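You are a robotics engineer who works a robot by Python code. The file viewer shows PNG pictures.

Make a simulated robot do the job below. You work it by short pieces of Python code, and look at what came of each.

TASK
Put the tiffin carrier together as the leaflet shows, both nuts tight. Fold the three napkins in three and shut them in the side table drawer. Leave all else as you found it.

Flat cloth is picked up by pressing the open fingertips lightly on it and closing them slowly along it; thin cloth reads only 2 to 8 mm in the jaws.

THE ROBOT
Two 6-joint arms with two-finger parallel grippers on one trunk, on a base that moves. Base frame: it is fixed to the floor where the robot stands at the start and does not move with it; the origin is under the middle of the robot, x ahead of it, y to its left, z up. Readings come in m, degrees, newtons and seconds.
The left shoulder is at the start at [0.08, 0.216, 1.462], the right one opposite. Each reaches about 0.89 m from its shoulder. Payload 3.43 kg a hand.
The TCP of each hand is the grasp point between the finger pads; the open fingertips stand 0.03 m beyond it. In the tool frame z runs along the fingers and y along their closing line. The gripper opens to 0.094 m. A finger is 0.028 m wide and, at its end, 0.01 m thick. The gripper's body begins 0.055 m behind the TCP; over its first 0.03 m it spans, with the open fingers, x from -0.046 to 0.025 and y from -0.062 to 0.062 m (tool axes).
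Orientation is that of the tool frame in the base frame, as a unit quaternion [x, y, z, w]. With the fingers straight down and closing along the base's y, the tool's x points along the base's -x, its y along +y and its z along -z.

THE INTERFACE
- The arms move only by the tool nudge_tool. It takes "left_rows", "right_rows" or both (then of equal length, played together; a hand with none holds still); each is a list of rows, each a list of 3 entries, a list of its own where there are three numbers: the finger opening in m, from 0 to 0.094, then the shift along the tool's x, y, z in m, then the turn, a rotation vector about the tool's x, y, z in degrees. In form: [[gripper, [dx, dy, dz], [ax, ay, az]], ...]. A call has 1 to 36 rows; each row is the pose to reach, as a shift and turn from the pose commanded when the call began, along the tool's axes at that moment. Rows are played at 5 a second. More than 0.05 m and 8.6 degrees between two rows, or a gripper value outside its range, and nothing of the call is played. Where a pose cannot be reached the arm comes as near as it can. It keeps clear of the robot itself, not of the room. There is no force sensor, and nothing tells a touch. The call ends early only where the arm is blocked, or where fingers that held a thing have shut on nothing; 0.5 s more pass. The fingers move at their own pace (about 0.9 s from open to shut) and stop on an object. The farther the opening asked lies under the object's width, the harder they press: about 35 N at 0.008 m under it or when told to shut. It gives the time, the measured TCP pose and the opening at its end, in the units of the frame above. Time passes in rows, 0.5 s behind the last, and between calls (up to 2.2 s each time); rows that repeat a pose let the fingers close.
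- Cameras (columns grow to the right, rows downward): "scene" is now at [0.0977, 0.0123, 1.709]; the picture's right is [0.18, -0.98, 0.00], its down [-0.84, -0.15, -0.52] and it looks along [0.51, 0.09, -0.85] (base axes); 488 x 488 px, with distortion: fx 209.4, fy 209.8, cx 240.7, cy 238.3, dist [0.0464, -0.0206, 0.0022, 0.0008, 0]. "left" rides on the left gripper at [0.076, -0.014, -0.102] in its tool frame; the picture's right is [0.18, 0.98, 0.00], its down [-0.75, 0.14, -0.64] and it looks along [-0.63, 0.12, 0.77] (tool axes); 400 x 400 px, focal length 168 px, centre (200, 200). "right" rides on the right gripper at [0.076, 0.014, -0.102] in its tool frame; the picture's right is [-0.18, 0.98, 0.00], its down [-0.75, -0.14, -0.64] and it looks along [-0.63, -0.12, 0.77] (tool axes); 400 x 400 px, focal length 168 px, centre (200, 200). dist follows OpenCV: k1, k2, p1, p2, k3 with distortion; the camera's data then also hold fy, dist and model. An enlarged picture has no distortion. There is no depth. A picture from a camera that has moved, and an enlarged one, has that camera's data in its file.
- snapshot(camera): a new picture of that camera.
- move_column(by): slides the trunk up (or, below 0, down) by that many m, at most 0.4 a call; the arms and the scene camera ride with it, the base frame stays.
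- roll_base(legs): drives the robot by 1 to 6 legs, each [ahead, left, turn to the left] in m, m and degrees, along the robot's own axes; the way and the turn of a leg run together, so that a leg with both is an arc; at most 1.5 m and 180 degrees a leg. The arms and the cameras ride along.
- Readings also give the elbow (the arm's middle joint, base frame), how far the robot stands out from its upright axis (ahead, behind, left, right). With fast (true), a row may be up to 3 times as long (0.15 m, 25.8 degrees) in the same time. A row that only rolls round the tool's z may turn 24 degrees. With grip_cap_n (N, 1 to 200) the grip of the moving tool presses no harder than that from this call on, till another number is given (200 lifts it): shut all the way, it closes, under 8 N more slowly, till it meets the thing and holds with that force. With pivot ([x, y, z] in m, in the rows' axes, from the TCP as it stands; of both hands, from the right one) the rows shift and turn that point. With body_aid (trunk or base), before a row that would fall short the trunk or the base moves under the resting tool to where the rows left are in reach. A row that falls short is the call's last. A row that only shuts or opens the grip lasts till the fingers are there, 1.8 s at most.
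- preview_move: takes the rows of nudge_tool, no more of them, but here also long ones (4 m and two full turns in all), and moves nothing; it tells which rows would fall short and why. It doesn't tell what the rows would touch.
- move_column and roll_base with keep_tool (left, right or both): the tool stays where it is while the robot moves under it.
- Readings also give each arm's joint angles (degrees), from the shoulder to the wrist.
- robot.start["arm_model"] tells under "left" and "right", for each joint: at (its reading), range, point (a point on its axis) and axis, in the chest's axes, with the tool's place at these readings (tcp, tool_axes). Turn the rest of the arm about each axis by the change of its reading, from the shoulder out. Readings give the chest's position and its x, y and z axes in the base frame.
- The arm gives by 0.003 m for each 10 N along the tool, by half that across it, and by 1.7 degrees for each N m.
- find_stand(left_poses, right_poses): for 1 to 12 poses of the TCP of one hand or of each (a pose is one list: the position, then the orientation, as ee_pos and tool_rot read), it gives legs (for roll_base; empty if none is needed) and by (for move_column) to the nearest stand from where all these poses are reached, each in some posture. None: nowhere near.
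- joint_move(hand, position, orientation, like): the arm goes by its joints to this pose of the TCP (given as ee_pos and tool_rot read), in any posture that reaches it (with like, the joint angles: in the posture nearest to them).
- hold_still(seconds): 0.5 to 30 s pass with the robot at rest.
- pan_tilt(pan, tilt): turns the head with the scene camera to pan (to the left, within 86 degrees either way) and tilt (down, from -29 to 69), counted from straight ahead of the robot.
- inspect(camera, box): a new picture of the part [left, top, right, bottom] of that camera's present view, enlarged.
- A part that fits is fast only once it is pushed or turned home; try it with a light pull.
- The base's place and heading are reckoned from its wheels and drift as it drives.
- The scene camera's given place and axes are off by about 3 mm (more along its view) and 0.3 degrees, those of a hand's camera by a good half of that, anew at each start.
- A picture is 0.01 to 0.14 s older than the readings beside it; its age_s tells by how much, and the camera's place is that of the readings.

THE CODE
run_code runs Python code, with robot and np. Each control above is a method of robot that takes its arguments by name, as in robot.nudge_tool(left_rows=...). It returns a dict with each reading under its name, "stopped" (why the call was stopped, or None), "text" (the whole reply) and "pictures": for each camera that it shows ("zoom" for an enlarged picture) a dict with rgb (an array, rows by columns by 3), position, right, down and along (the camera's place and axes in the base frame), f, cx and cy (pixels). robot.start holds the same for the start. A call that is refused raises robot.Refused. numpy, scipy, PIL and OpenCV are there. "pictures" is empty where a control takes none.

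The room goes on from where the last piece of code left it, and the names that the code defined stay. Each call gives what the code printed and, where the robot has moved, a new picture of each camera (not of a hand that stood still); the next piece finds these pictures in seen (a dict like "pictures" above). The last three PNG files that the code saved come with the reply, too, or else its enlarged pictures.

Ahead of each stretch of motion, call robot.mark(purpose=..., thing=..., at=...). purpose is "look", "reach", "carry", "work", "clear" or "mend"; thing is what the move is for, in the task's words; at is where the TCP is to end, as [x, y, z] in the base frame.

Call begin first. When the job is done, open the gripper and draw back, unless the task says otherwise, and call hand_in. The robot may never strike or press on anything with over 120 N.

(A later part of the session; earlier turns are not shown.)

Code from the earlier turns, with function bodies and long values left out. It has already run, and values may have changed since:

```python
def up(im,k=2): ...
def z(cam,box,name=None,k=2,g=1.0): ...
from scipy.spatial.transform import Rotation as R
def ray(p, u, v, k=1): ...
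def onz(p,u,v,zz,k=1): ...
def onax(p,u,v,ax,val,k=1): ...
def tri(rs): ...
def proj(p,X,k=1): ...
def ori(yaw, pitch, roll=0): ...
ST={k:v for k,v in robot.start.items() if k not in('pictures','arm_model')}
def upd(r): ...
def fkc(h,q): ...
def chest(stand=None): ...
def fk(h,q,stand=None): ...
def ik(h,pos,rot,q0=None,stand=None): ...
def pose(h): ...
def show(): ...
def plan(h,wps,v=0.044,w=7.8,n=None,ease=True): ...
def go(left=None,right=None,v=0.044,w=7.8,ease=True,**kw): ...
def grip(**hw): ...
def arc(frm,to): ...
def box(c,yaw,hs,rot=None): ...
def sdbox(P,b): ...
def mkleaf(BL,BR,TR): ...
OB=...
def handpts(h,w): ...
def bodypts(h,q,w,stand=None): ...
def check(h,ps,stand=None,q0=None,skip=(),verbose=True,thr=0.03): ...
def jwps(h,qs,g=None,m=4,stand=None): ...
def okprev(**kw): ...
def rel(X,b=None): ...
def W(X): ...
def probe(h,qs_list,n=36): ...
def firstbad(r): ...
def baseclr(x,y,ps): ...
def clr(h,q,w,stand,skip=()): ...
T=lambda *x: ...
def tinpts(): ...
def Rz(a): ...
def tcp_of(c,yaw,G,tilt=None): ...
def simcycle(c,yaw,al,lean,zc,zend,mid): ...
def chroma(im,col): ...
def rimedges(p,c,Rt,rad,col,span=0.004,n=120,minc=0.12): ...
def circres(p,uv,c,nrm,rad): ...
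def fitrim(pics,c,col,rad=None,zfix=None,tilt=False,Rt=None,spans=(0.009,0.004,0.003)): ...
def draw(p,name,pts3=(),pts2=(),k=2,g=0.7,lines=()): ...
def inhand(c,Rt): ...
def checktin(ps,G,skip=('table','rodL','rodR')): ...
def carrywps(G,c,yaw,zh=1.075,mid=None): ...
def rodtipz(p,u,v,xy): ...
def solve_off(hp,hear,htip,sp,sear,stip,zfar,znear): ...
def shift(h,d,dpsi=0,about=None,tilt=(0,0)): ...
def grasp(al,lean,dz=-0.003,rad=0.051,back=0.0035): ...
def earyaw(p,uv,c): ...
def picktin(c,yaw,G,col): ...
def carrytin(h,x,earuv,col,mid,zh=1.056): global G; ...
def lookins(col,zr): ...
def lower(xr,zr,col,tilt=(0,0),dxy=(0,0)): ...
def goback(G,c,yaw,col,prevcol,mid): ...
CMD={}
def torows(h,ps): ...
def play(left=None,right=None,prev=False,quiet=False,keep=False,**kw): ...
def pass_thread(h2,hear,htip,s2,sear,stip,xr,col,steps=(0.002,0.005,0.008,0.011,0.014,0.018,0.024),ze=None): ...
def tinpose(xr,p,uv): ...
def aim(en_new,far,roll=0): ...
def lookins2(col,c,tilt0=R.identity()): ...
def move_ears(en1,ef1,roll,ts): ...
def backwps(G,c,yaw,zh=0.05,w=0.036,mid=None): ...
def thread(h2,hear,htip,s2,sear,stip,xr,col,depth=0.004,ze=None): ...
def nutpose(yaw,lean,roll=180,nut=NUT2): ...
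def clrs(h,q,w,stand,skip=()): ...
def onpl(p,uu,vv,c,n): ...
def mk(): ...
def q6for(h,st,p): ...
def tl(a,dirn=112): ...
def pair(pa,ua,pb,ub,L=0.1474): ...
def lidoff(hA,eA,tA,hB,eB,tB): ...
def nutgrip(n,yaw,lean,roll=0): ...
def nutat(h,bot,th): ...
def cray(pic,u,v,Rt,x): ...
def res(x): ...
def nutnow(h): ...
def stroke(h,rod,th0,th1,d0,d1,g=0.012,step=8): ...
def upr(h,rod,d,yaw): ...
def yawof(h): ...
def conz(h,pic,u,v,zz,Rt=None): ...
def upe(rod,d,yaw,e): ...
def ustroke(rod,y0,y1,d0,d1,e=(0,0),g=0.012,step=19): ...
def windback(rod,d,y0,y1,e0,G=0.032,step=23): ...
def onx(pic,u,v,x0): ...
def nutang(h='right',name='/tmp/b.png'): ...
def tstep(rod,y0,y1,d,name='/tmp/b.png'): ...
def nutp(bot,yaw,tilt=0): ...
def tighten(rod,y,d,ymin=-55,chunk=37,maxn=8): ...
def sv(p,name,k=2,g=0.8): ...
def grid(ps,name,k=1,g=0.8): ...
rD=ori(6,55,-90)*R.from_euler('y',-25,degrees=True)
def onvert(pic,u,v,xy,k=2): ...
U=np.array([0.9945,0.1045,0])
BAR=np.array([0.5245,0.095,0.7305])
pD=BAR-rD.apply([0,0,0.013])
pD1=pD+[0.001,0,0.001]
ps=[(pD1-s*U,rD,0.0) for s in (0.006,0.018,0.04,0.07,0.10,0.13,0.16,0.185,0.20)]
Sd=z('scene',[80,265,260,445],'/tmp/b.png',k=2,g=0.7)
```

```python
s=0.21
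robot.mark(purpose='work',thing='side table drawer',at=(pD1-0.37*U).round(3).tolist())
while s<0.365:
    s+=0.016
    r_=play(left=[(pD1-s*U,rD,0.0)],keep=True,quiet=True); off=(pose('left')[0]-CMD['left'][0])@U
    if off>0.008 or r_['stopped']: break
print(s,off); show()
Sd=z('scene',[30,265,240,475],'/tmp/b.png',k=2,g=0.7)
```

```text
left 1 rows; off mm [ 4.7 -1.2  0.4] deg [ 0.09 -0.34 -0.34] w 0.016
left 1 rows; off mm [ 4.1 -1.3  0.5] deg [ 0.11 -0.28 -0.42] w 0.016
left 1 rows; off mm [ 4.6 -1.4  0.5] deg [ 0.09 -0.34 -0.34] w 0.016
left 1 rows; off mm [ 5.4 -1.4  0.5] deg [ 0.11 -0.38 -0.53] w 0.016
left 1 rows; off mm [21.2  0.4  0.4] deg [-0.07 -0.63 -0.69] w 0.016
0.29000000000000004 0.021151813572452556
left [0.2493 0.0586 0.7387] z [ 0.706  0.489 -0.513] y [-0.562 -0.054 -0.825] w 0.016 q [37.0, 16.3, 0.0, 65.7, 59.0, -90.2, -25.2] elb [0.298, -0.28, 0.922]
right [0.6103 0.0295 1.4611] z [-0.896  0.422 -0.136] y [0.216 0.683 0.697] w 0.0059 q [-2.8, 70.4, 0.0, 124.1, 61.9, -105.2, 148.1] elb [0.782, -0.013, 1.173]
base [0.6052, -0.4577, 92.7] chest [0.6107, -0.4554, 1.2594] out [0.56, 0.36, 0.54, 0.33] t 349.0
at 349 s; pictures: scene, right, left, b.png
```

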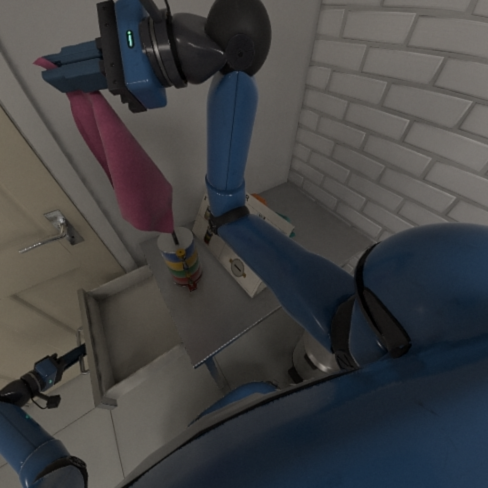

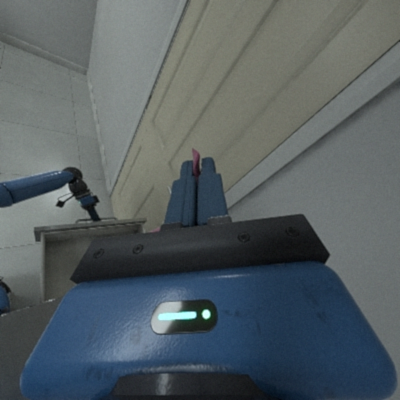

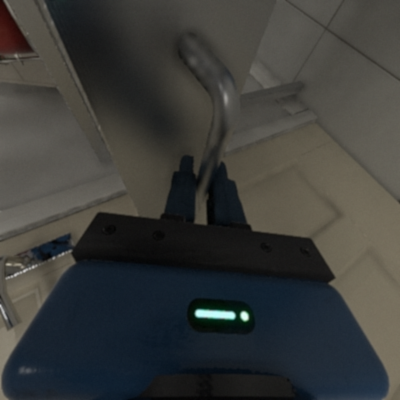

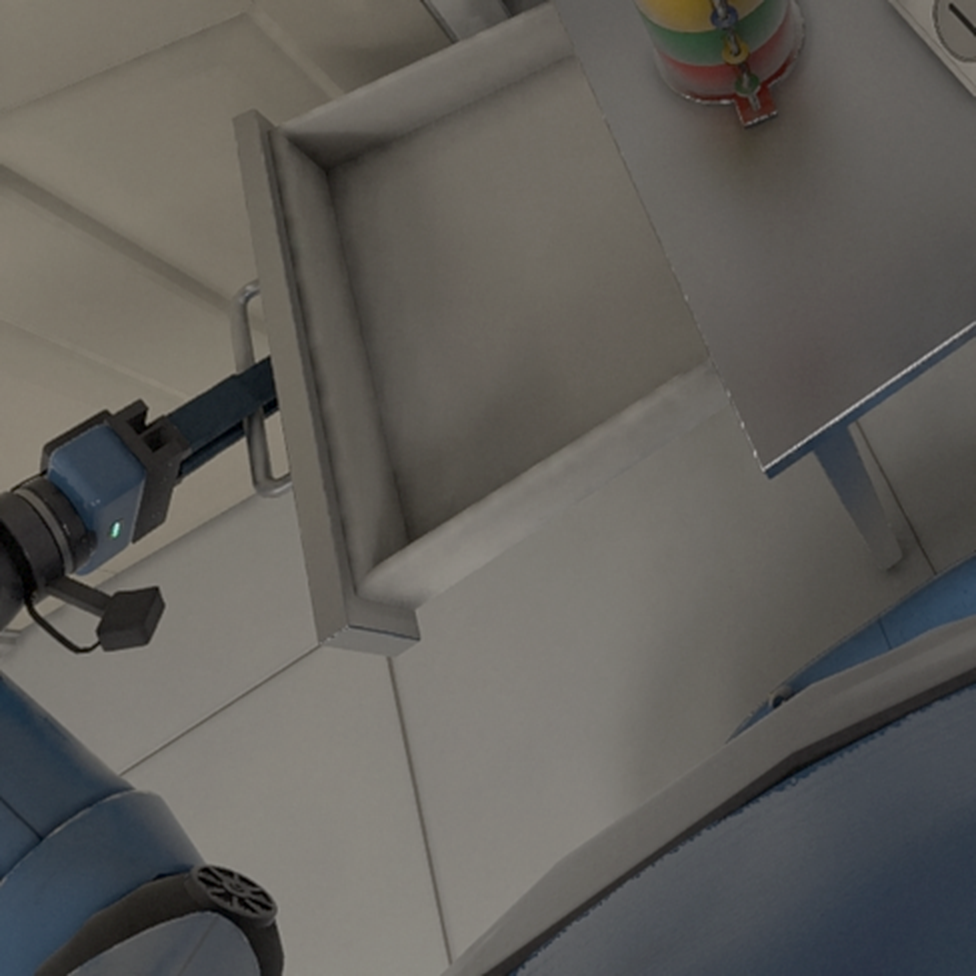

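```python
pm=pD1-0.268*U
robot.mark(purpose='clear',thing='side table drawer',at=(pm-rD.apply([0,0,0.06])).round(3).tolist())
play(left=[(pm,rD,0.0),(pm,rD,0.03),(pm,rD,0.03),(pm,rD,0.03),(pm-rD.apply([0,0,0.02]),rD,0.03),(pm-rD.apply([0,0,0.05]),rD,0.035)]); show()
Sd=z('scene',[30,265,240,475],'/tmp/b.png',k=2,g=0.7)
Ld5=robot.snapshot(camera='right')['pictures']['right']
Rd=z('right',[0,150,160,310],'/tmp/a.png',k=2,g=0.7)
```

```text
left 6 rows; off mm [-0.  -0.   0.1] deg [ 0.15  0.04 -0.22] w 0.0351
left [0.2152 0.0356 0.7643] z [ 0.696  0.497 -0.519] y [-0.571 -0.056 -0.819] w 0.0351 q [41.5, 15.1, 0.0, 72.9, 58.3, -96.4, -23.0] elb [0.293, -0.293, 0.919]
right [0.6007 0.0307 1.4606] z [-0.897  0.419 -0.142] y [0.209 0.685 0.698] w 0.0059 q [-2.8, 70.5, 0.0, 124.1, 61.9, -105.2, 148.1] elb [0.78, -0.012, 1.173]
base [0.6034, -0.4556, 92.9] chest [0.6036, -0.4543, 1.2593] out [0.54, 0.36, 0.58, 0.33] t 351.2
at 352 s; pictures: scene, right, left, b.png, a.png
```

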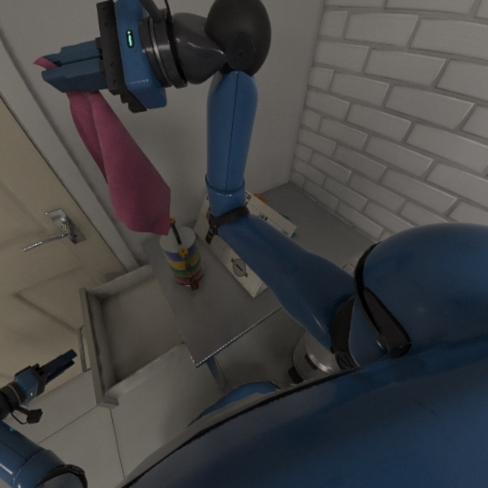

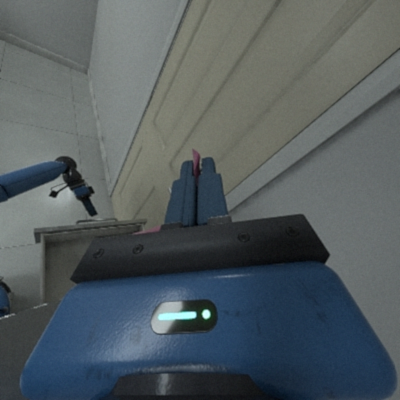

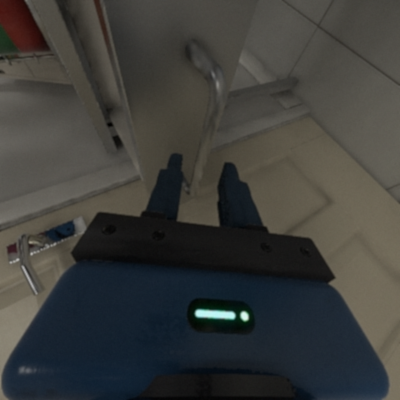

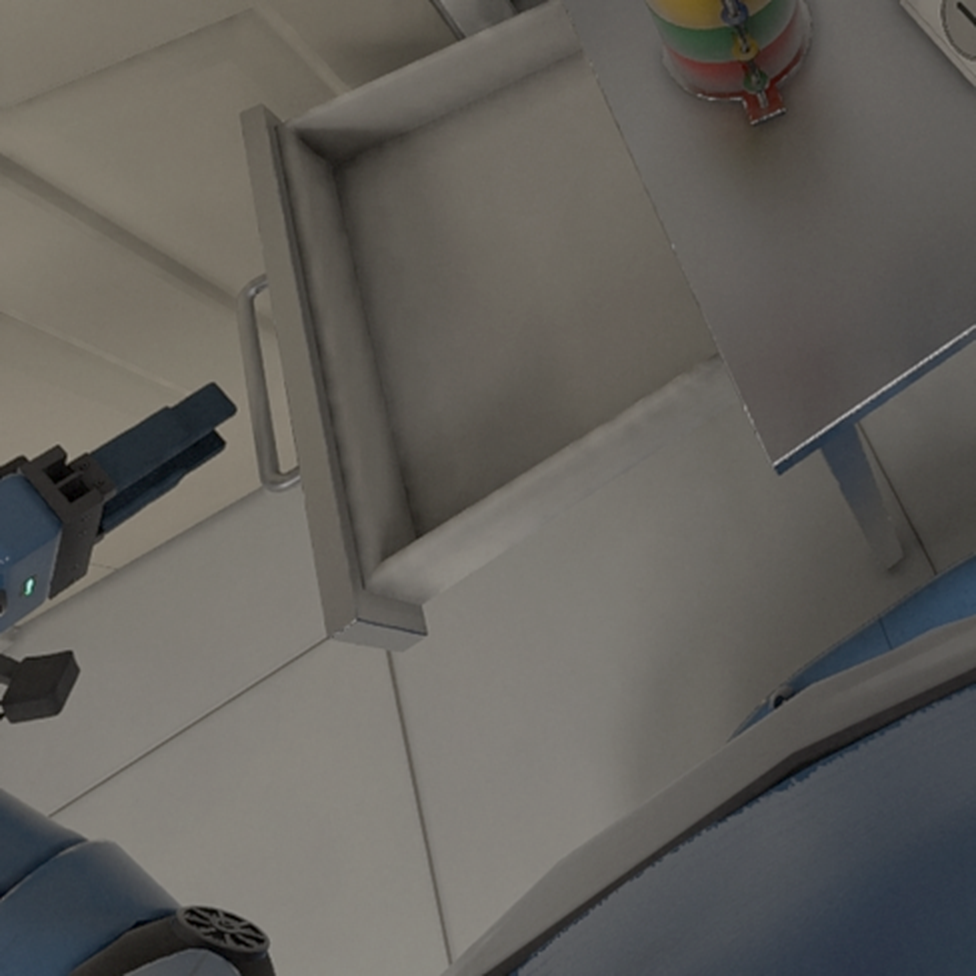

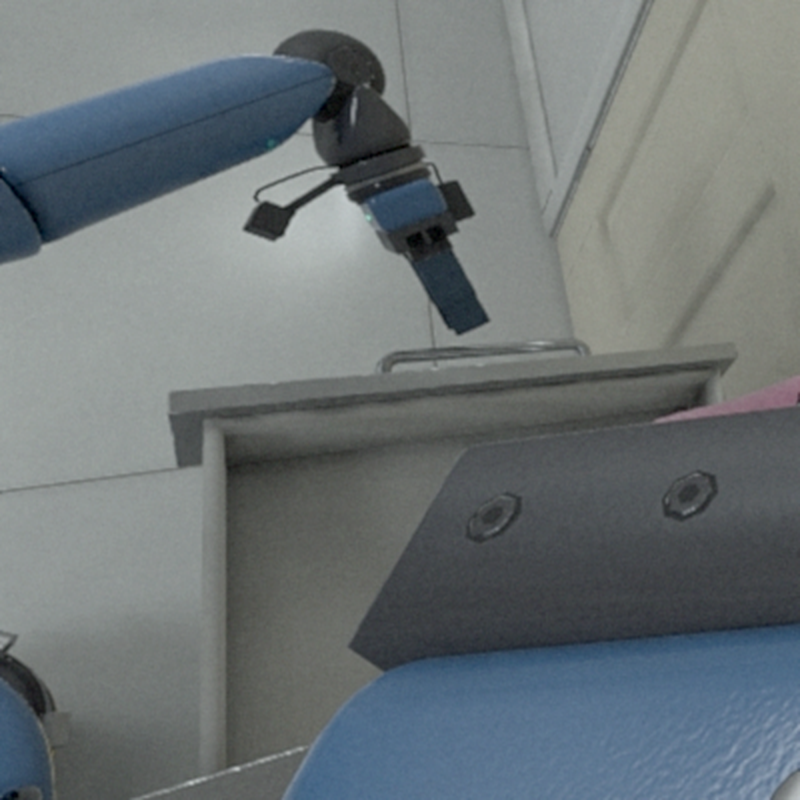

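```python
print('panel near outer',T((Sd,328,637),(Rd,168,394)),'far outer',T((Sd,241,113),(Rd,731,344)))
print('panel near inner',T((Sd,355,620),(Rd,170,415)),'inner near top',T((Sd,383,566),(Rd,226,433)))
for zz in (0.69,0.70):
    print(zz,'floor far-front',onz(Sd,337,163,zz,2),'floor front',onz(Sd,418,535,zz,2),'floor far',onz(Sd,585,55,zz,2),'R floor near-front',onz(Rd,227,468,zz,2),onz(Rd,228,765,zz,2))
print('far wall top inner',onz(Sd,290,130,0.772,2),onz(Sd,560,8,0.772,2))
Sn=z('scene',[20,30,200,250],'/tmp/a.png',k=2,g=0.7)
```

```text
panel near outer (array([ 0.3169, -0.1304,  0.7899]), [0.0004363372296173582, 0.0004363372296172924]) far outer (array([0.2782, 0.27  , 0.8021]), [0.0007965151932405233, 0.0007965151932406313])
panel near inner (array([ 0.3306, -0.1278,  0.7859]), [6.4324370094518e-05, 6.432437009436901e-05]) inner near top (array([ 0.3378, -0.0989,  0.7641]), [0.0015966160546899849, 0.0015966160546898869])
0.69 floor far-front [0.3006 0.2706 0.69  ] floor front [ 0.3342 -0.0659  0.69  ] floor far [0.5261 0.2834 0.69  ] R floor near-front [ 0.3338 -0.0999  0.69  ] [ 0.5471 -0.0757  0.69  ]
0.7 floor far-front [0.3047 0.2631 0.7   ] floor front [ 0.3379 -0.0694  0.7   ] floor far [0.5274 0.2758 0.7   ] R floor near-front [ 0.3377 -0.0993  0.7   ] [ 0.5485 -0.0754  0.7   ]
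far wall top inner [0.3006 0.2593 0.772 ] [0.5274 0.2821 0.772 ]
at 354 s; pictures: a.png
```

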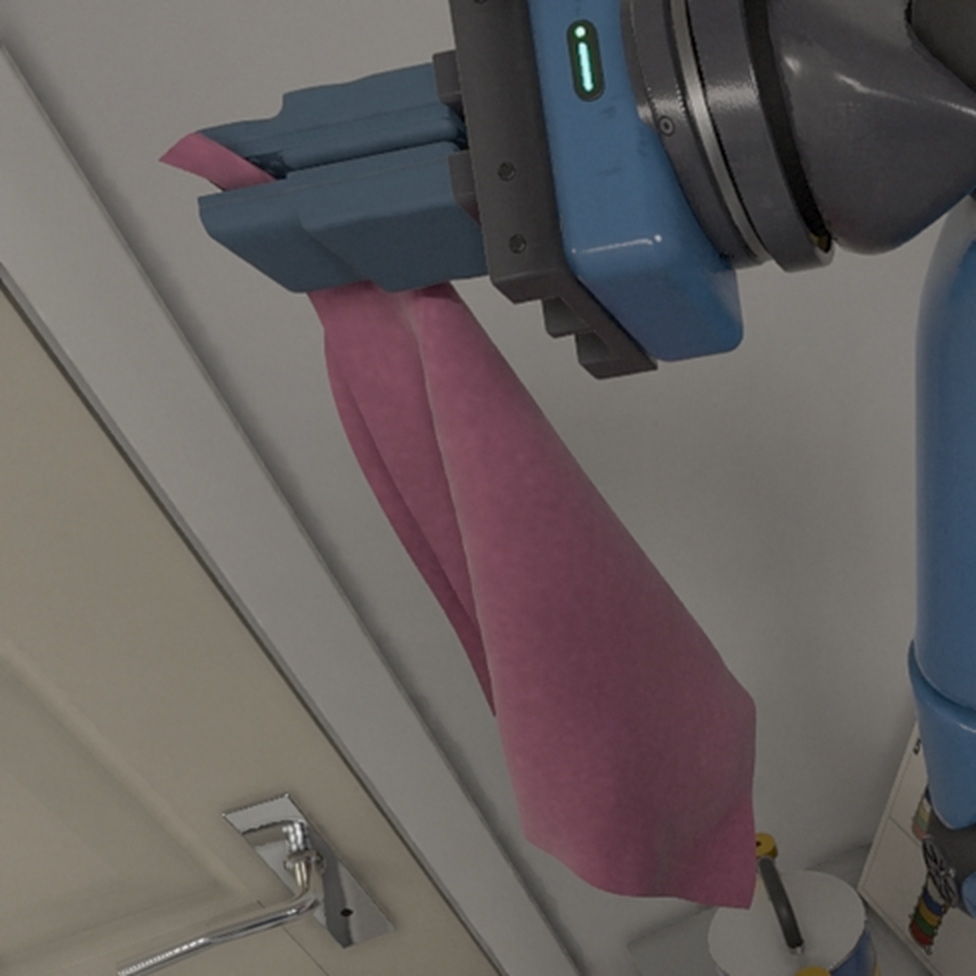

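```python
bx,by,bh=ST['robot x, y, heading']
U=np.array([0.9938,0.111,0]); V=np.array([-0.111,0.9938,0]); O=np.array([0.3377,-0.099,0.70]); Z=np.array([0,0,1.])
D=lambda a,b,h:O+a*U+b*V+h*Z
toD=lambda X:(np.array(X)-O)@np.array([U,V,Z]).T
OB['dfront']=box(D(-0.014,0.182,0.04),6.37,[0.014,0.205,0.052]); OB['dnear']=box(D(0.12,-0.006,0.03),6.37,[0.12,0.006,0.04]); OB['dfar']=box(D(0.12,0.37,0.03),6.37,[0.12,0.006,0.04]); OB['dbar']=box(D(-0.06,0.18,0.031),6.37,[0.01,0.09,0.009])
OB['table']=box([0.977+0.002,0.149,0.805],6.3,[0.425,0.277,0.014]); OB.pop('pink',None)
def armgap(qL,qR,st):
    A=np.vstack(list(bodypts('left',qL,0.01,st).values())); B=np.vstack(list(bodypts('right',qR,0.01,st).values()))
    return round(float((np.linalg.norm(A[:,None,:3]-B[None,:,:3],axis=2)-A[:,None,3]-B[None,:,3]).min()),3)
def oL(lean,gam): return ori(6.4,lean,-90)*R.from_euler('y',-gam,degrees=True)
for zc in (1.20,1.26,1.32):
  st=(bx,by,bh,zc); print('trunk',zc)
  for a0 in (0.22,0.13):
    for (a,h,lr,ll) in ((a0,0.27,55,45),(a0-0.085,0.15,35,35),(a0,0.08,20,30),(a0-0.065,0.025,15,25 if a0>0.2 else 15)):
        rR=ori(165,lr,170); pR=D(a,0.075,h)-rR.apply([-0.014,0,0.018]); rl=oL(ll,15); pl=D(a,0.285,h)-rl.apply([0,0,0.03])
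        qR,eR=ik('right',pR,rR,[-30,30,0,70,20,-90,120],st); qL,eL=ik('left',pl,rl,[0,30,0,60,30,-80,-50],st)
        cR={k:v for k,v in clrs('right',qR,0.01,st).items() if v<0.02}; cL={k:v for k,v in clrs('left',qL,0.01,st).items() if v<0.02}
        print(f' a{a:.3f} h{h}','R',qR.round(0).astype(int),round(eR,3),cR,'L',qL.round(0).astype(int),round(eL,3),cL,'gap',armgap(qL,qR,st))
```

```text
trunk 1.2
 a0.220 h0.27 R [ -14   15    0  132   46 -105  142] 0.0 {} L [  -2   39    0   93   42 -103   33] 0.0 {} gap 0.091
 a0.135 h0.15 R [ -34   16    0  114   21 -101  141] 0.0 {} L [   5   32    0   88   35 -100   16] 0.0 {} gap 0.067
 a0.220 h0.08 R [ -28   13    0  110   14 -107  132] 0.0 {'fore-table': 0.013} L [ -7  30   0  80  25 -88  18] 0.0 {} gap 0.025
 a0.155 h0.025 R [-37  17   0  94   9 -99 137] 0.0 {'fore-table': -0.0} L [ -2  27   0  76  23 -85  10] 0.0 {} gap -0.011
 a0.130 h0.27 R [-29  18   0 127  35 -98 147] 0.0 {} L [   8   39    0   93   48 -108   27] 0.0 {} gap 0.069
 a0.045 h0.15 R [-44  23   0 103  16 -95 147] 0.0 {} L [  14   33    0   86   38 -104    8] 0.0 {} gap 0.037
 a0.130 h0.08 R [ -38   19    0  101   11 -103  140] 0.0 {} L [  3  28   0  82  29 -93  10] 0.0 {} gap 0.003
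 a0.065 h0.025 R [-46  26   0  81   7 -93 145] 0.0 {'fore-table': 0.016} L [  4  27   0  78  15 -90   3] 0.0 {'hand-dfront': -0.003} gap -0.035
trunk 1.26
 a0.220 h0.27 R [-14   8   0 128  44 -96 134] 0.0 {} L [ -2  34   0  90  42 -97  27] 0.0 {} gap 0.091
 a0.135 h0.15 R [-34  12   0 109  21 -91 137] 0.0 {} L [  5  28   0  82  34 -93  11] 0.0 {} gap 0.059
 a0.220 h0.08 R [-28   9   0 103  14 -97 129] 0.0 {} L [ -7  28   0  72  26 -79  14] 0.0 {} gap 0.027
 a0.155 h0.025 R [-37  15   0  86   9 -89 136] 0.0 {} L [ -2  27   0  65  23 -75   6] 0.0 {} gap 0.004
 a0.130 h0.27 R [-29  11   0 123  34 -89 141] 0.0 {} L [   8   34    0   90   46 -103   21] 0.0 {} gap 0.072
 a0.045 h0.15 R [-44  19   0  98  16 -85 145] 0.0 {} L [ 14  30   0  80  37 -97   3] 0.0 {} gap 0.033
 a0.130 h0.08 R [-38  16   0  94  11 -93 138] 0.0 {} L [  3  27   0  74  29 -84   6] 0.0 {} gap 0.004
 a0.065 h0.025 R [-46  25   0  72   7 -83 144] 0.0 {} L [  4  27   0  68  15 -80   0] 0.0 {'hand-dfront': -0.003} gap -0.01
trunk 1.32
 a0.220 h0.27 R [-14   2   0 123  44 -88 126] 0.0 {} L [ -2  30   0  85  41 -91  21] 0.0 {} gap 0.091
 a0.135 h0.15 R [-34   9   0 101  21 -82 134] 0.0 {} L [  5  27   0  74  34 -84   5] 0.0 {} gap 0.055
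 a0.220 h0.08 R [-28   8   0  94  14 -87 127] 0.0 {} L [ -7  29   0  60  27 -69   9] 0.0 {} gap 0.035
 a0.155 h0.025 R [-37  15   0  75   9 -78 134] 0.0 {} L [ -2  30   0  50  25 -64   0] 0.0 {} gap 0.025
 a0.130 h0.27 R [-29   6   0 118  35 -80 134] 0.0 {} L [  8  30   0  85  45 -97  15] 0.0 {} gap 0.083
 a0.045 h0.15 R [-44  17   0  90  16 -76 142] 0.0 {} L [ 14  28   0  71  36 -89  -3] 0.0 {} gap 0.027
 a0.130 h0.08 R [-38  15   0  85  11 -83 137] 0.0 {} L [  3  27   0  63  30 -75   0] 0.0 {} gap 0.014
 a0.065 h0.025 R [-46  26   0  59   7 -71 142] 0.0 {} L [  4  28   0  55  16 -69  -3] 0.0 {'hand-dfront': -0.003} gap 0.012
at 354 s; pictures: none, as the robot has not moved
```

```python
for zc in (1.20,1.26,1.32):
  st=(bx,by,bh,zc); print('trunk',zc)
  for a0 in (0.22,0.13):
    for (a,h,lr,ll) in ((a0,0.27,55,45),(a0-0.085,0.15,40,35),(a0,0.08,30,30),(a0-0.065,0.025,28,25 if a0>0.2 else 15)):
        rR=ori(140,lr,170); pR=D(a,0.275,h)-rR.apply([-0.014,0,0.018]); rl=oL(ll,15); pl=D(a,0.065,h)-rl.apply([0,0,0.03])
        qR,eR=ik('right',pR,rR,[-30,30,0,70,20,-90,120],st); qL,eL=ik('left',pl,rl,[0,30,0,60,30,-80,-50],st)
        cR={k:v for k,v in clrs('right',qR,0.01,st).items() if v<0.02}; cL={k:v for k,v in clrs('left',qL,0.01,st).items() if v<0.02}
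        print(f' a{a:.3f} h{h}','R',qR.round(0).astype(int),round(eR,3),cR,'L',qL.round(0).astype(int),round(eL,3),cL,'gap',armgap(qL,qR,st))
```

```text
trunk 1.2
 a0.220 h0.27 R [-16  32   0 103  25 -84 149] 0.0 {'hand-stack': -0.002, 'hand-handle': -0.012, 'fore-rodR': -0.013, 'fore-handle': 0.001} L [  -5   13    0  140   46 -115   50] 0.007 {} gap 0.09
 a0.135 h0.15 R [-27  35   0  81  13 -78 152] 0.0 {'fore-stack': 0.009} L [   5    1    0  134   38 -113   25] 0.0 {} gap 0.097
 a0.220 h0.08 R [-20  33   0  75  13 -81 144] 0.0 {'hand-stack': -0.019, 'fore-rodR': -0.033, 'fore-stack': -0.048, 'fore-handle': 0.016} L [-14  -2   0 125  23 -97  29] 0.0 {} gap 0.077
 a0.155 h0.025 R [-27  38   0  57  10 -69 148] 0.0 {'fore-rodR': 0.019, 'fore-stack': 0.005} L [ -5  -7   0 121  21 -94  17] 0.0 {'hand-dnear': 0.019} gap 0.089
 a0.130 h0.27 R [-26  36   0  96  17 -79 154] 0.0 {'fore-rodR': 0.017} L [  13   10    0  141   58 -115   41] 0.025 {} gap 0.091
 a0.045 h0.15 R [-36  42   0  67   8 -70 158] 0.0 {} L [  22    1    0  132   44 -115   13] 0.015 {} gap 0.097
 a0.130 h0.08 R [-29  39   0  64   9 -75 152] 0.0 {} L [   3   -5    0  127   30 -103   17] 0.0 {} gap 0.094
 a0.065 h0.025 R [-35  49   0  36   7 -58 155] 0.0 {} L [   5   -7    0  123   15 -101    5] 0.0 {'hand-dfront': -0.003} gap 0.09
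trunk 1.26
 a0.220 h0.27 R [-16  27   0  99  26 -76 145] 0.0 {'hand-stack': -0.002, 'hand-handle': -0.012, 'fore-rodR': -0.001, 'fore-handle': 0.001} L [  -5    6    0  136   42 -108   41] 0.0 {} gap 0.096
 a0.135 h0.15 R [-27  33   0  74  13 -69 150] 0.0 {'fore-stack': 0.01} L [   5   -5    0  127   35 -103   17] 0.0 {} gap 0.097
 a0.220 h0.08 R [-20  32   0  66  14 -71 142] 0.0 {'hand-stack': -0.019, 'fore-rodR': -0.032, 'fore-stack': -0.048, 'fore-handle': 0.013} L [-14  -6   0 117  23 -86  25] 0.0 {} gap 0.088
 a0.155 h0.025 R [-27  40   0  43  11 -57 146] 0.0 {'fore-rodR': 0.019, 'fore-stack': 0.005} L [ -5  -9   0 112  22 -83  13] 0.0 {'hand-dnear': 0.019} gap 0.097
 a0.130 h0.27 R [-26  31   0  92  18 -71 152] 0.0 {} L [  12    5    0  136   53 -115   33] 0.004 {} gap 0.095
 a0.045 h0.15 R [-36  41   0  60   8 -61 157] 0.0 {} L [  22   -2    0  125   41 -112    5] 0.0 {} gap 0.097
 a0.130 h0.08 R [-29  39   0  54  10 -65 150] 0.0 {} L [  3  -8   0 119  29 -93  11] 0.0 {} gap 0.097
 a0.065 h0.025 R [-35  55   0  12   9 -39 152] 0.011 {} L [  5  -9   0 114  15 -90   2] 0.0 {'hand-dfront': -0.003} gap 0.086
trunk 1.32
 a0.220 h0.27 R [-16  23   0  94  27 -68 140] 0.0 {'hand-stack': -0.002, 'hand-handle': -0.012, 'fore-rodR': 0.01, 'fore-handle': 0.001} L [ -5  -1   0 131  40 -99  33] 0.0 {} gap 0.096
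 a0.135 h0.15 R [-27  32   0  65  15 -59 147] 0.0 {'fore-stack': 0.011} L [  5  -8   0 119  34 -93  11] 0.0 {} gap 0.097
 a0.220 h0.08 R [-20  33   0  54  15 -60 139] 0.0 {'hand-stack': -0.019, 'fore-rodR': -0.032, 'fore-stack': -0.048, 'fore-handle': 0.007} L [-14  -7   0 108  23 -76  21] 0.0 {} gap 0.097
 a0.155 h0.025 R [-27  49   0  12  16 -35 139] 0.008 {'fore-rodR': 0.019, 'fore-stack': 0.006} L [ -5  -9   0 101  22 -73   9] 0.0 {'hand-dnear': 0.019} gap 0.091
 a0.130 h0.27 R [-26  27   0  87  19 -62 148] 0.0 {} L [  12   -1    0  131   49 -108   23] 0.0 {} gap 0.096
 a0.045 h0.15 R [-36  41   0  48  10 -50 155] 0.0 {} L [  22   -6    0  117   39 -103   -2] 0.0 {} gap 0.097
 a0.130 h0.08 R [-29  42   0  38  11 -51 147] 0.0 {} L [  3 -10   0 110  29 -84   6] 0.0 {} gap 0.097
 a0.065 h0.025 R [-35  50   0  12   9 -31 152] 0.039 {} L [  5 -10   0 104  15 -80   0] 0.0 {'hand-dfront': -0.003} gap 0.067
at 354 s; pictures: none, as the robot has not moved
```

```python
def oR(gam,lean=0): # fingers in the napkin's plane, leaning by gam toward the other hand, and by lean toward the drawer's front (-) or back (+)
    return R.from_rotvec(-V*np.radians(lean))*ori(96.4,gam,0)
def oL(lean,gam): return ori(6.4,lean,-90)*R.from_euler('y',-gam,degrees=True)
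for zc in (1.32,1.38):
  st=(bx,by,bh,zc); print('trunk',zc)
  for a0 in (0.22,0.11):
    for (a,h,gr,lr,ll,gl) in ((a0,0.27,35,-15,35,15),(a0-0.085,0.15,25,-10,30,15),(a0,0.08,20,-5,25,15),(a0-0.065,0.025,15,0,25 if a0>0.2 else 10,15)):
        rR=oR(gr,lr); pR=D(a,0.065,h)-rR.apply([0,0,0.03]); rl=oL(ll,gl); pl=D(a,0.275,h)-rl.apply([0,0,0.03])
        qR,eR=ik('right',pR,rR,[-30,30,0,70,20,-90,30],st); qL,eL=ik('left',pl,rl,[0,30,0,60,30,-80,-50],st)
        cR={k:v for k,v in clrs('right',qR,0.01,st).items() if v<0.02}; cL={k:v for k,v in clrs('left',qL,0.01,st).items() if v<0.02}
        print(f' a{a:.3f} h{h}','R',qR.round(0).astype(int),round(eR,3),cR,'L',qL.round(0).astype(int),round(eL,3),cL,'gap',armgap(qL,qR,st))
```

```text
trunk 1.32
 a0.220 h0.27 R [-39   2   0 132  -9 -98  36] 0.0 {} L [ -5  31   0  89  31 -96  23] 0.0 {} gap 0.08
 a0.135 h0.15 R [-47   8   0 106 -10 -89  44] 0.0 {} L [  3  25   0  78  29 -86   7] 0.0 {} gap 0.043
 a0.220 h0.08 R [-38   2   0 102  -7 -85  35] 0.0 {} L [ -9  27   0  64  21 -71  12] 0.0 {} gap 0.055
 a0.155 h0.025 R [-45  12   0  80 -10 -82  42] 0.0 {} L [ -2  27   0  54  25 -65   1] 0.0 {} gap 0.022
 a0.110 h0.27 R [-52  12   0 119 -17 -97  46] 0.0 {} L [   7   30    0   90   36 -102   15] 0.0 {} gap 0.031
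 a0.025 h0.15 R [-57  21   0  88 -14 -86  54] 0.0 {} L [ 15  27   0  75  32 -92  -3] 0.0 {} gap -0.001
 a0.110 h0.08 R [-50  13   0  88 -11 -84  47] 0.0 {} L [  3  25   0  68  25 -78   1] 0.0 {} gap 0.023
 a0.045 h0.025 R [-55  27   0  58 -12 -76  53] 0.0 {'hand-dfront': 0.009} L [  4  26   0  60  10 -71  -2] 0.0 {'hand-dfront': -0.001} gap -0.055
trunk 1.38
 a0.220 h0.27 R [-39  -3   0 126  -9 -86  38] 0.0 {} L [ -5  28   0  83  31 -88  19] 0.0 {} gap 0.084
 a0.135 h0.15 R [-47   6   0  97 -11 -78  46] 0.0 {} L [  3  25   0  68  29 -77   2] 0.0 {} gap 0.056
 a0.220 h0.08 R [-38   1   0  92  -7 -74  36] 0.0 {} L [ -9  30   0  49  23 -60   7] 0.0 {} gap 0.055
 a0.155 h0.025 R [-45  14   0  67 -11 -70  45] 0.0 {} L [ -2  35   0  28  31 -49  -9] 0.0 {} gap 0.043
 a0.110 h0.27 R [-52   8   0 113 -17 -87  49] 0.0 {} L [  7  27   0  84  35 -95   9] 0.0 {} gap 0.035
 a0.025 h0.15 R [-57  20   0  79 -15 -76  57] 0.0 {} L [ 15  27   0  65  32 -82  -9] 0.0 {} gap 0.004
 a0.110 h0.08 R [-50  13   0  77 -11 -73  49] 0.0 {} L [  3  27   0  53  26 -66  -4] 0.0 {} gap 0.024
 a0.045 h0.025 R [-55  33   0  37 -13 -61  57] 0.0 {'hand-dfront': 0.009} L [  4  31   0  40  12 -56  -5] 0.0 {'hand-dfront': -0.001} gap -0.017
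at 354 s; pictures: none, as the robot has not moved
```

```python
OB['lever']=box([0.27,0.315,1.03],6,[0.085,0.04,0.02])
st=(bx,by,bh,1.38)
pA=np.array([0.52,0.15,1.40]); rA=ori(160,80,168)
qR,e=ik('right',pA,rA,None,st); print(qR.round(0),e,clrs('right',qR,0.01,st))
pLp=np.array([0.39,0.05,1.16]); rLp=ori(45,88,180)
for q0 in ([10,10,0,120,60,-70,-120],[10,10,0,120,60,-70,120]):
    qL,e=ik('left',pLp,rLp,q0,st); print(qL.round(0),e,clrs('left',qL,0.06,st))
```

```text
[-10.  47.   0. 108.  56. -86. 148.] 1.9695024186382853e-11 {}
[  -9.  -14.    0.  139.    6.  -37. -172.] 0.14271277561944187 {}
[ 23.   1.   0. 124.  77. -75. 126.] 1.1483146313649411e-11 {}
at 354 s; pictures: none, as the robot has not moved
```

```python
robot.mark(purpose='reach',thing='pink napkin',at=pLp.round(3).tolist())
upd(robot.move_column(by=0.12,keep_tool='right'))
wl=jwps('left',[qL],m=6); wl=[(p,r,0.035+(0.07-0.035)*(i+1)/6) for i,(p,r,_) in enumerate(wl)]
psL=plan('left',wl); psR=plan('right',[(pA,rA)],n=len(psL))
check('left',psL,thr=0.04); check('right',psR,thr=0.04)
if okprev(left=psL,right=psR):
    play(left=psL,right=psR); show()
```

```text
left 17 rows, ik err 0.0 q end [ 23.   1.   0. 124.  77. -75. 126.] min [ 23.   1.   0.  74.  59. -96. -18.] max [ 41.  15.   0. 124.  77. -75. 126.] step 10.0
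   near: {}
right 17 rows, ik err 0.0 q end [-10.  47.   0. 108.  56. -86. 148.] min [ -10.   47.    0.  108.   55. -100.  139.] max [ -3.  49.   0. 135.  59. -86. 148.] step 2.0
   near: {}
17 rows: every row is in reach
left 17 rows; off mm [0.6 0.1 0.4] deg [ 0.06 -0.05  0.07] w 0.0698
right 17 rows; off mm [-1.  -0.1  0.9] deg [0.06 0.4  0.26] w 0.0059
left [0.3913 0.0512 1.1599] z [ 0.707  0.707 -0.034] y [ 0.707 -0.707 -0.   ] w 0.0698 q [22.4, 0.5, 0.0, 124.1, 76.9, -75.0, 126.6] elb [0.367, -0.35, 1.017]
right [0.519  0.1499 1.4009] z [-0.928  0.333 -0.167] y [0.298 0.933 0.204] w 0.0059 q [-10.5, 47.5, 0.0, 108.0, 55.8, -85.9, 147.7] elb [0.747, -0.0799, 1.162]
base [0.6034, -0.4555, 92.9] chest [0.6033, -0.4545, 1.3793] out [0.63, 0.36, 0.4, 0.33] t 360.0
at 360 s; pictures: scene, right, left
```

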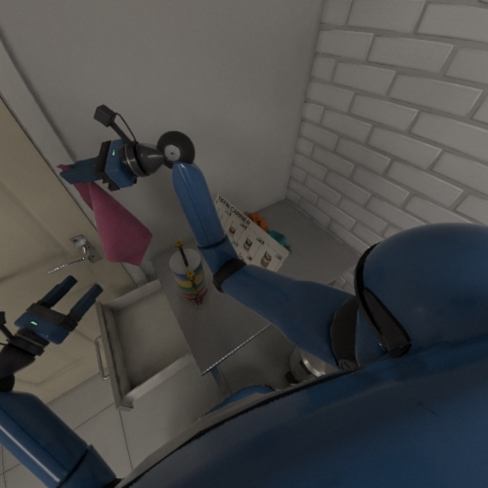

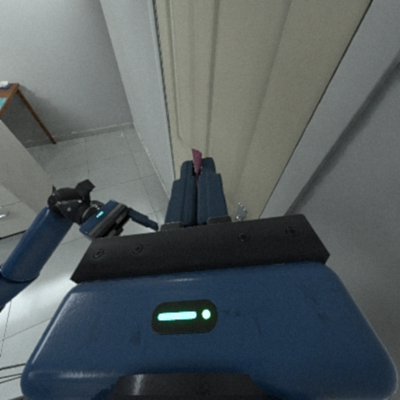

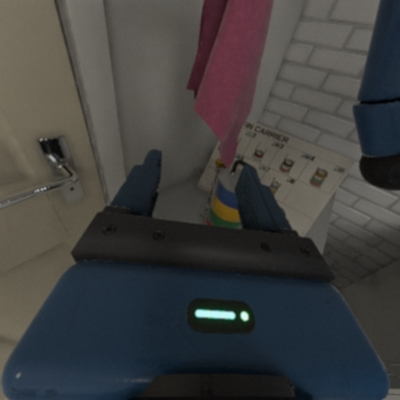

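```python
Ln=z('left',[90,0,330,240],'/tmp/a.png',k=2,g=0.6)
s=robot.snapshot(camera='scene')['pictures']['scene']; uv=proj(s,[pA,pA-[0,0,0.36]]); print(uv); c=uv.mean(0)
Sn=z('scene',[int(c[0])-70,int(c[1])-70,int(c[0])+70,int(c[1])+70],'/tmp/b.png',k=2,g=0.6)
```

```text
[[ 79.5805 173.9741]
 [141.1715 270.214 ]]
at 361 s; pictures: a.png, b.png
```

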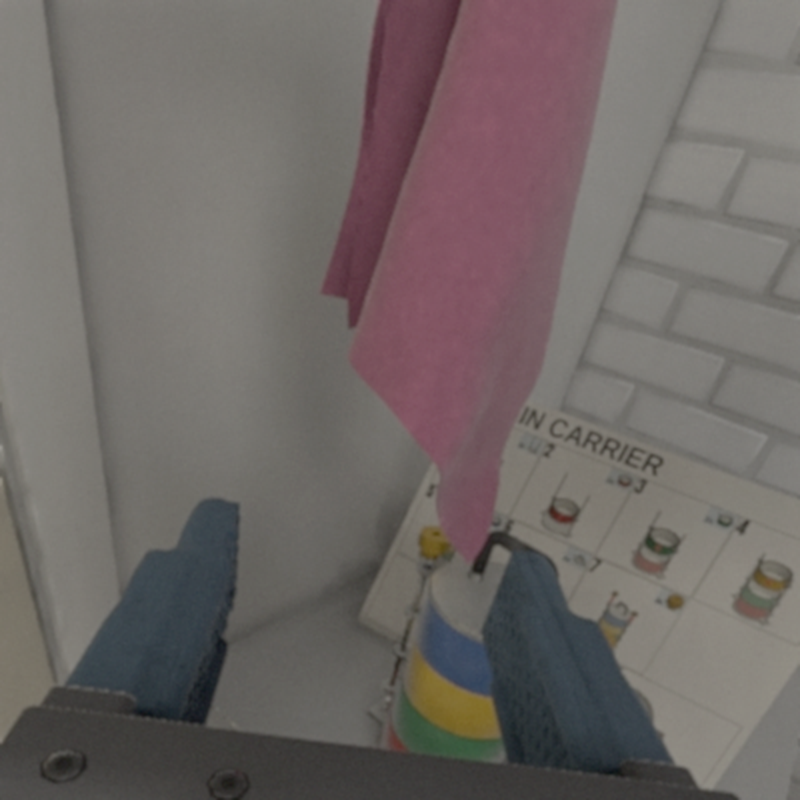

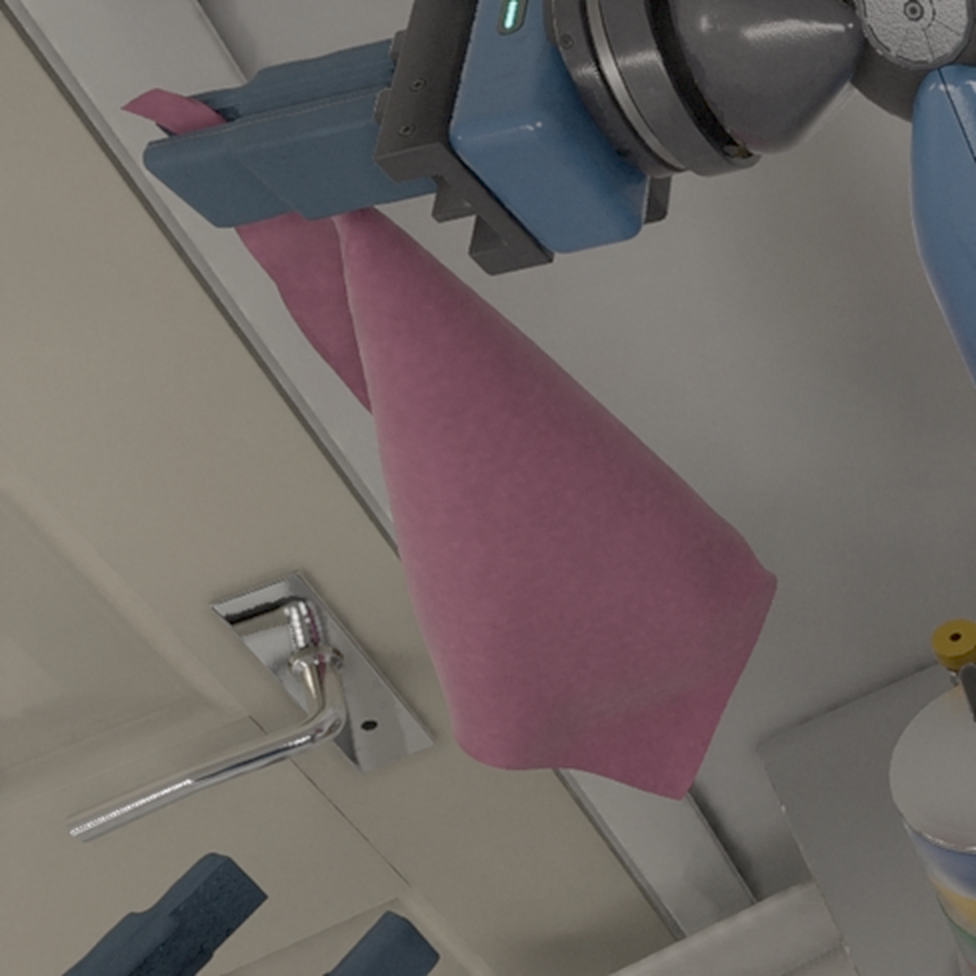

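```python
print('bottom',T((Ln,472,565),(Sn,683,799)))
print('near fold',T((Ln,352,362),(Sn,465,755)))
print('right fold',T((Ln,545,350),(Sn,777,582)))
p,r=pose('right'); g=p+r.apply([0.016,0,0.034]); print('tip',onvert(Sn,122,107,g[:2]),g)
def onsph(pic,u,v,c,R_,k=2):
    o,d=ray(pic,u,v,k); o=np.array(o);d=np.array(d)/np.linalg.norm(d); b=(o-c)@d; disc=b*b-((o-c)@(o-c)-R_*R_)
    return [o+d*(-b+s*np.sqrt(max(disc,0))) for s in(-1,1)]
ex=p+r.apply([-0.014,0,0.012]); print('exit',ex)
o,d=ray(Ln,322,293,2)
for t in (0.24,0.26,0.28,0.30,0.32): X=np.array(o)+np.array(d)/np.linalg.norm(d)*t; print(t,X,np.linalg.norm(X-ex).round(3),proj(Sn,[X],2))
```

```text
bottom (array([0.5301, 0.1062, 1.1073]), [0.0022481572248800245, 0.002248157224879878])
near fold (array([0.4638, 0.1265, 1.1785]), [0.01510869708877062, 0.015108697088770903])
right fold (array([0.5986, 0.1401, 1.1858]), [0.002733867980217275, 0.002733867980217102])
tip [0.4893 0.1605 1.4189] [0.4839 0.159  1.4107]
exit [0.511  0.1558 1.3854]
0.24 [0.47   0.1663 1.2021] 0.188 [[417.0848 613.4073]]
0.26 [0.4833 0.1809 1.1991] 0.19 [[454.3423 583.3165]]
0.28 [0.4967 0.1955 1.196 ] 0.194 [[489.7796 554.6959]]
0.3 [0.51   0.21   1.1929] 0.2 [[523.5267 527.4402]]
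0.32 [0.5233 0.2246 1.1899] 0.208 [[555.7018 501.4541]]
at 361 s; pictures: none, as the robot has not moved
```

```python
def holdR(ex,r,off=(-0.014,0,0.012)): return np.array(ex)-r.apply(off),r
ex1=ex+[0.01,-0.01,0]
psR=plan('right',[holdR(ex1,ori(190,80,172))],w=5)
psL=plan('left',[(np.array([0.405,0.14,1.20]),ori(25,88,180),0.06)],n=len(psR))
check('left',psL,thr=0.04); check('right',psR,thr=0.04)
if okprev(left=psL,right=psR):
    play(left=psL,right=psR); show()
    Ln2=z('left',[90,0,330,240],'/tmp/a.png',k=2,g=0.6)
    Sn2=z('scene',[45,150,185,290],'/tmp/b.png',k=2,g=0.6)
```

```text
left 8 rows, ik err 0.0 q end [ 18.  24.   0.  99.  86. -87. 123.] min [ 18.   2.   0.  99.  78. -87. 123.] max [ 22.  24.   0. 122.  86. -76. 127.] step 4.0
   near: {}
right 8 rows, ik err 0.0 q end [ -6.  57.   0.  84.  85. -98. 133.] min [-10.  48.   0.  84.  59. -98. 133.] max [ -6.  57.   0. 106.  85. -87. 146.] step 5.0
   near: {}
8 rows: every row is in reach
left 8 rows; off mm [-0.3  0.6 -0.4] deg [-0.03 -0.1  -0.01] w 0.0601
right 8 rows; off mm [ 0.  -0.6  0.5] deg [-0.   -0.23 -0.27] w 0.0059
left [0.4047 0.1406 1.1996] z [ 0.906  0.422 -0.034] y [ 0.422 -0.906  0.001] w 0.0601 q [17.7, 24.4, 0.0, 98.6, 86.1, -87.4, 123.3] elb [0.32, -0.2141, 1.065]
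right [0.5306 0.145  1.4016] z [-0.97  -0.167 -0.178] y [-0.192  0.972  0.136] w 0.0059 q [-6.1, 56.9, 0.0, 84.6, 84.3, -98.6, 133.1] elb [0.765, -0.044, 1.213]
base [0.6034, -0.4556, 92.9] chest [0.6034, -0.4548, 1.3793] out [0.68, 0.36, 0.41, 0.33] t 363.1
at 363 s; pictures: scene, right, left, a.png, b.png
```

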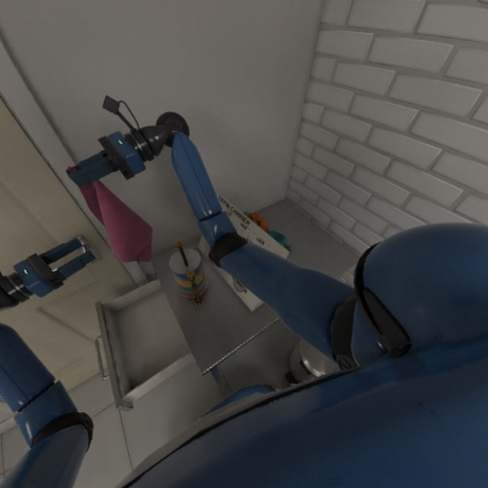

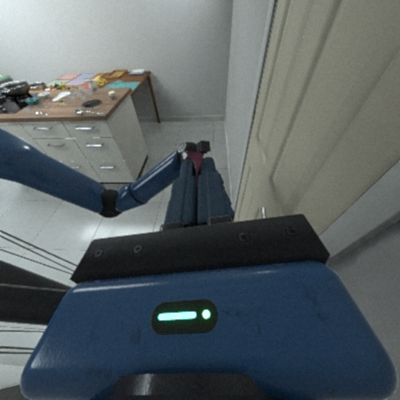

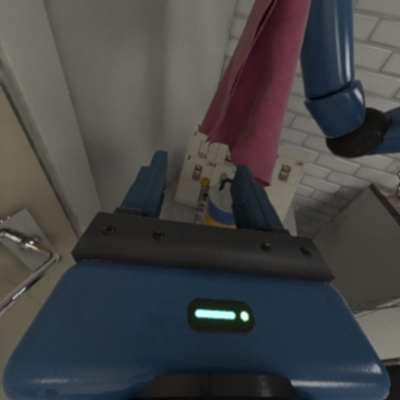

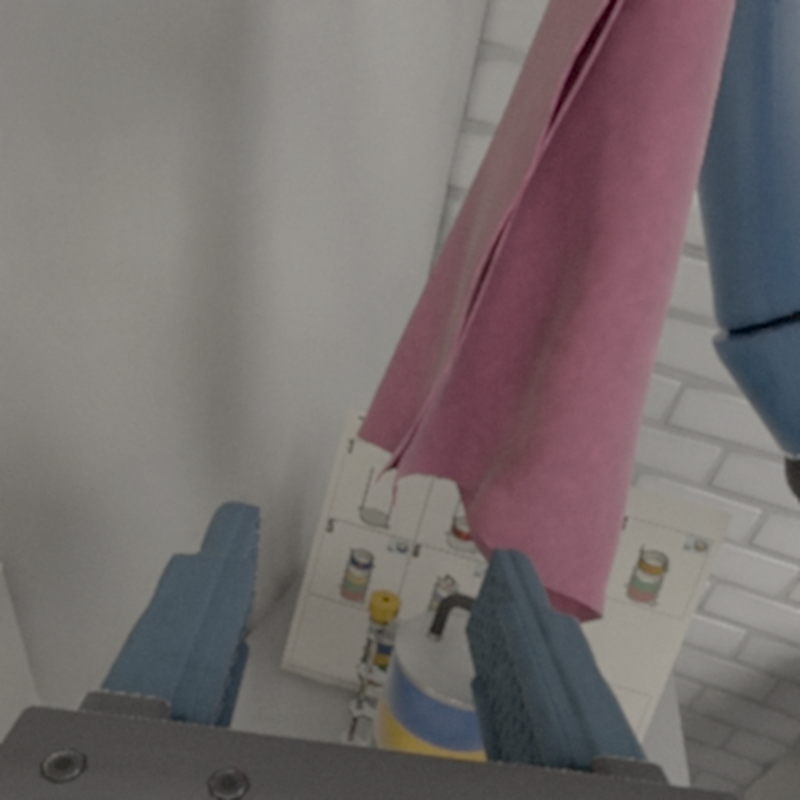

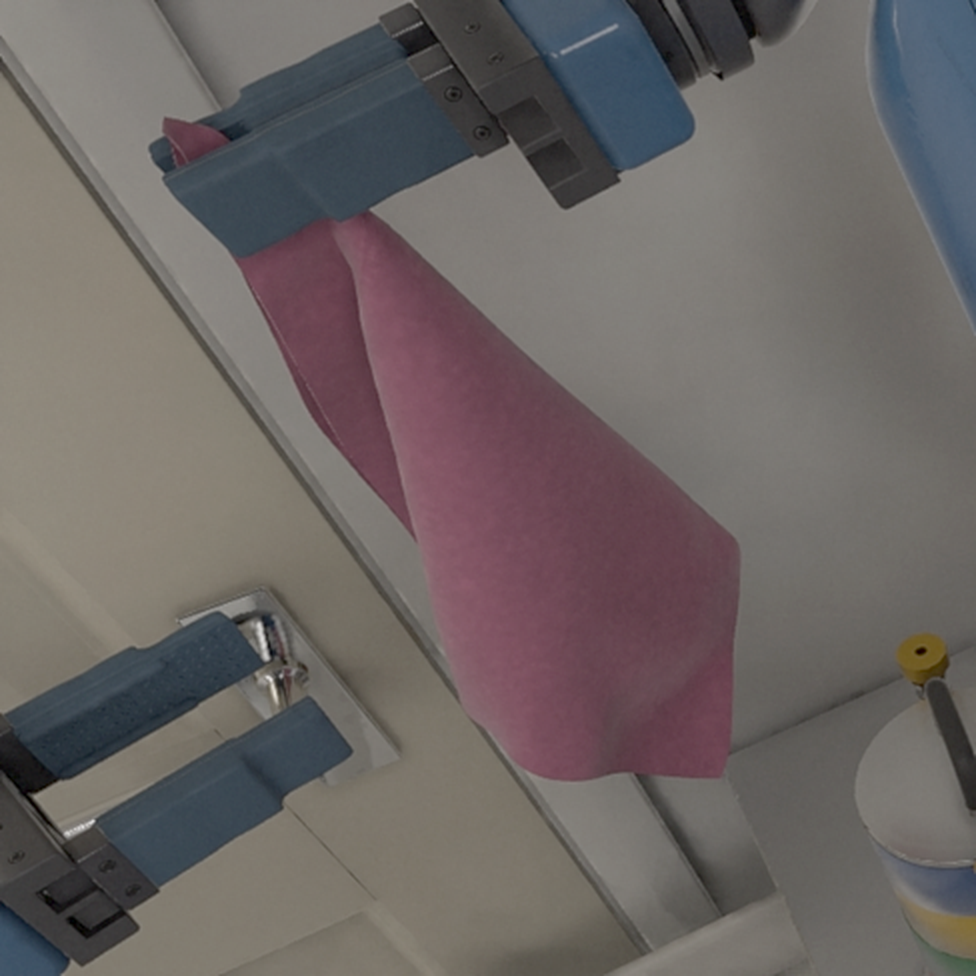

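```python
Lc=z('left',[175,105,245,175],'/tmp/a.png',k=2,g=0.55)
Lu=z('left',[200,0,320,120],'/tmp/b.png',k=2,g=0.55)
Su=z('scene',[60,158,120,218],'/tmp/c.png',k=2,g=0.5)
```

```text
at 363 s; pictures: a.png, b.png, c.png
```

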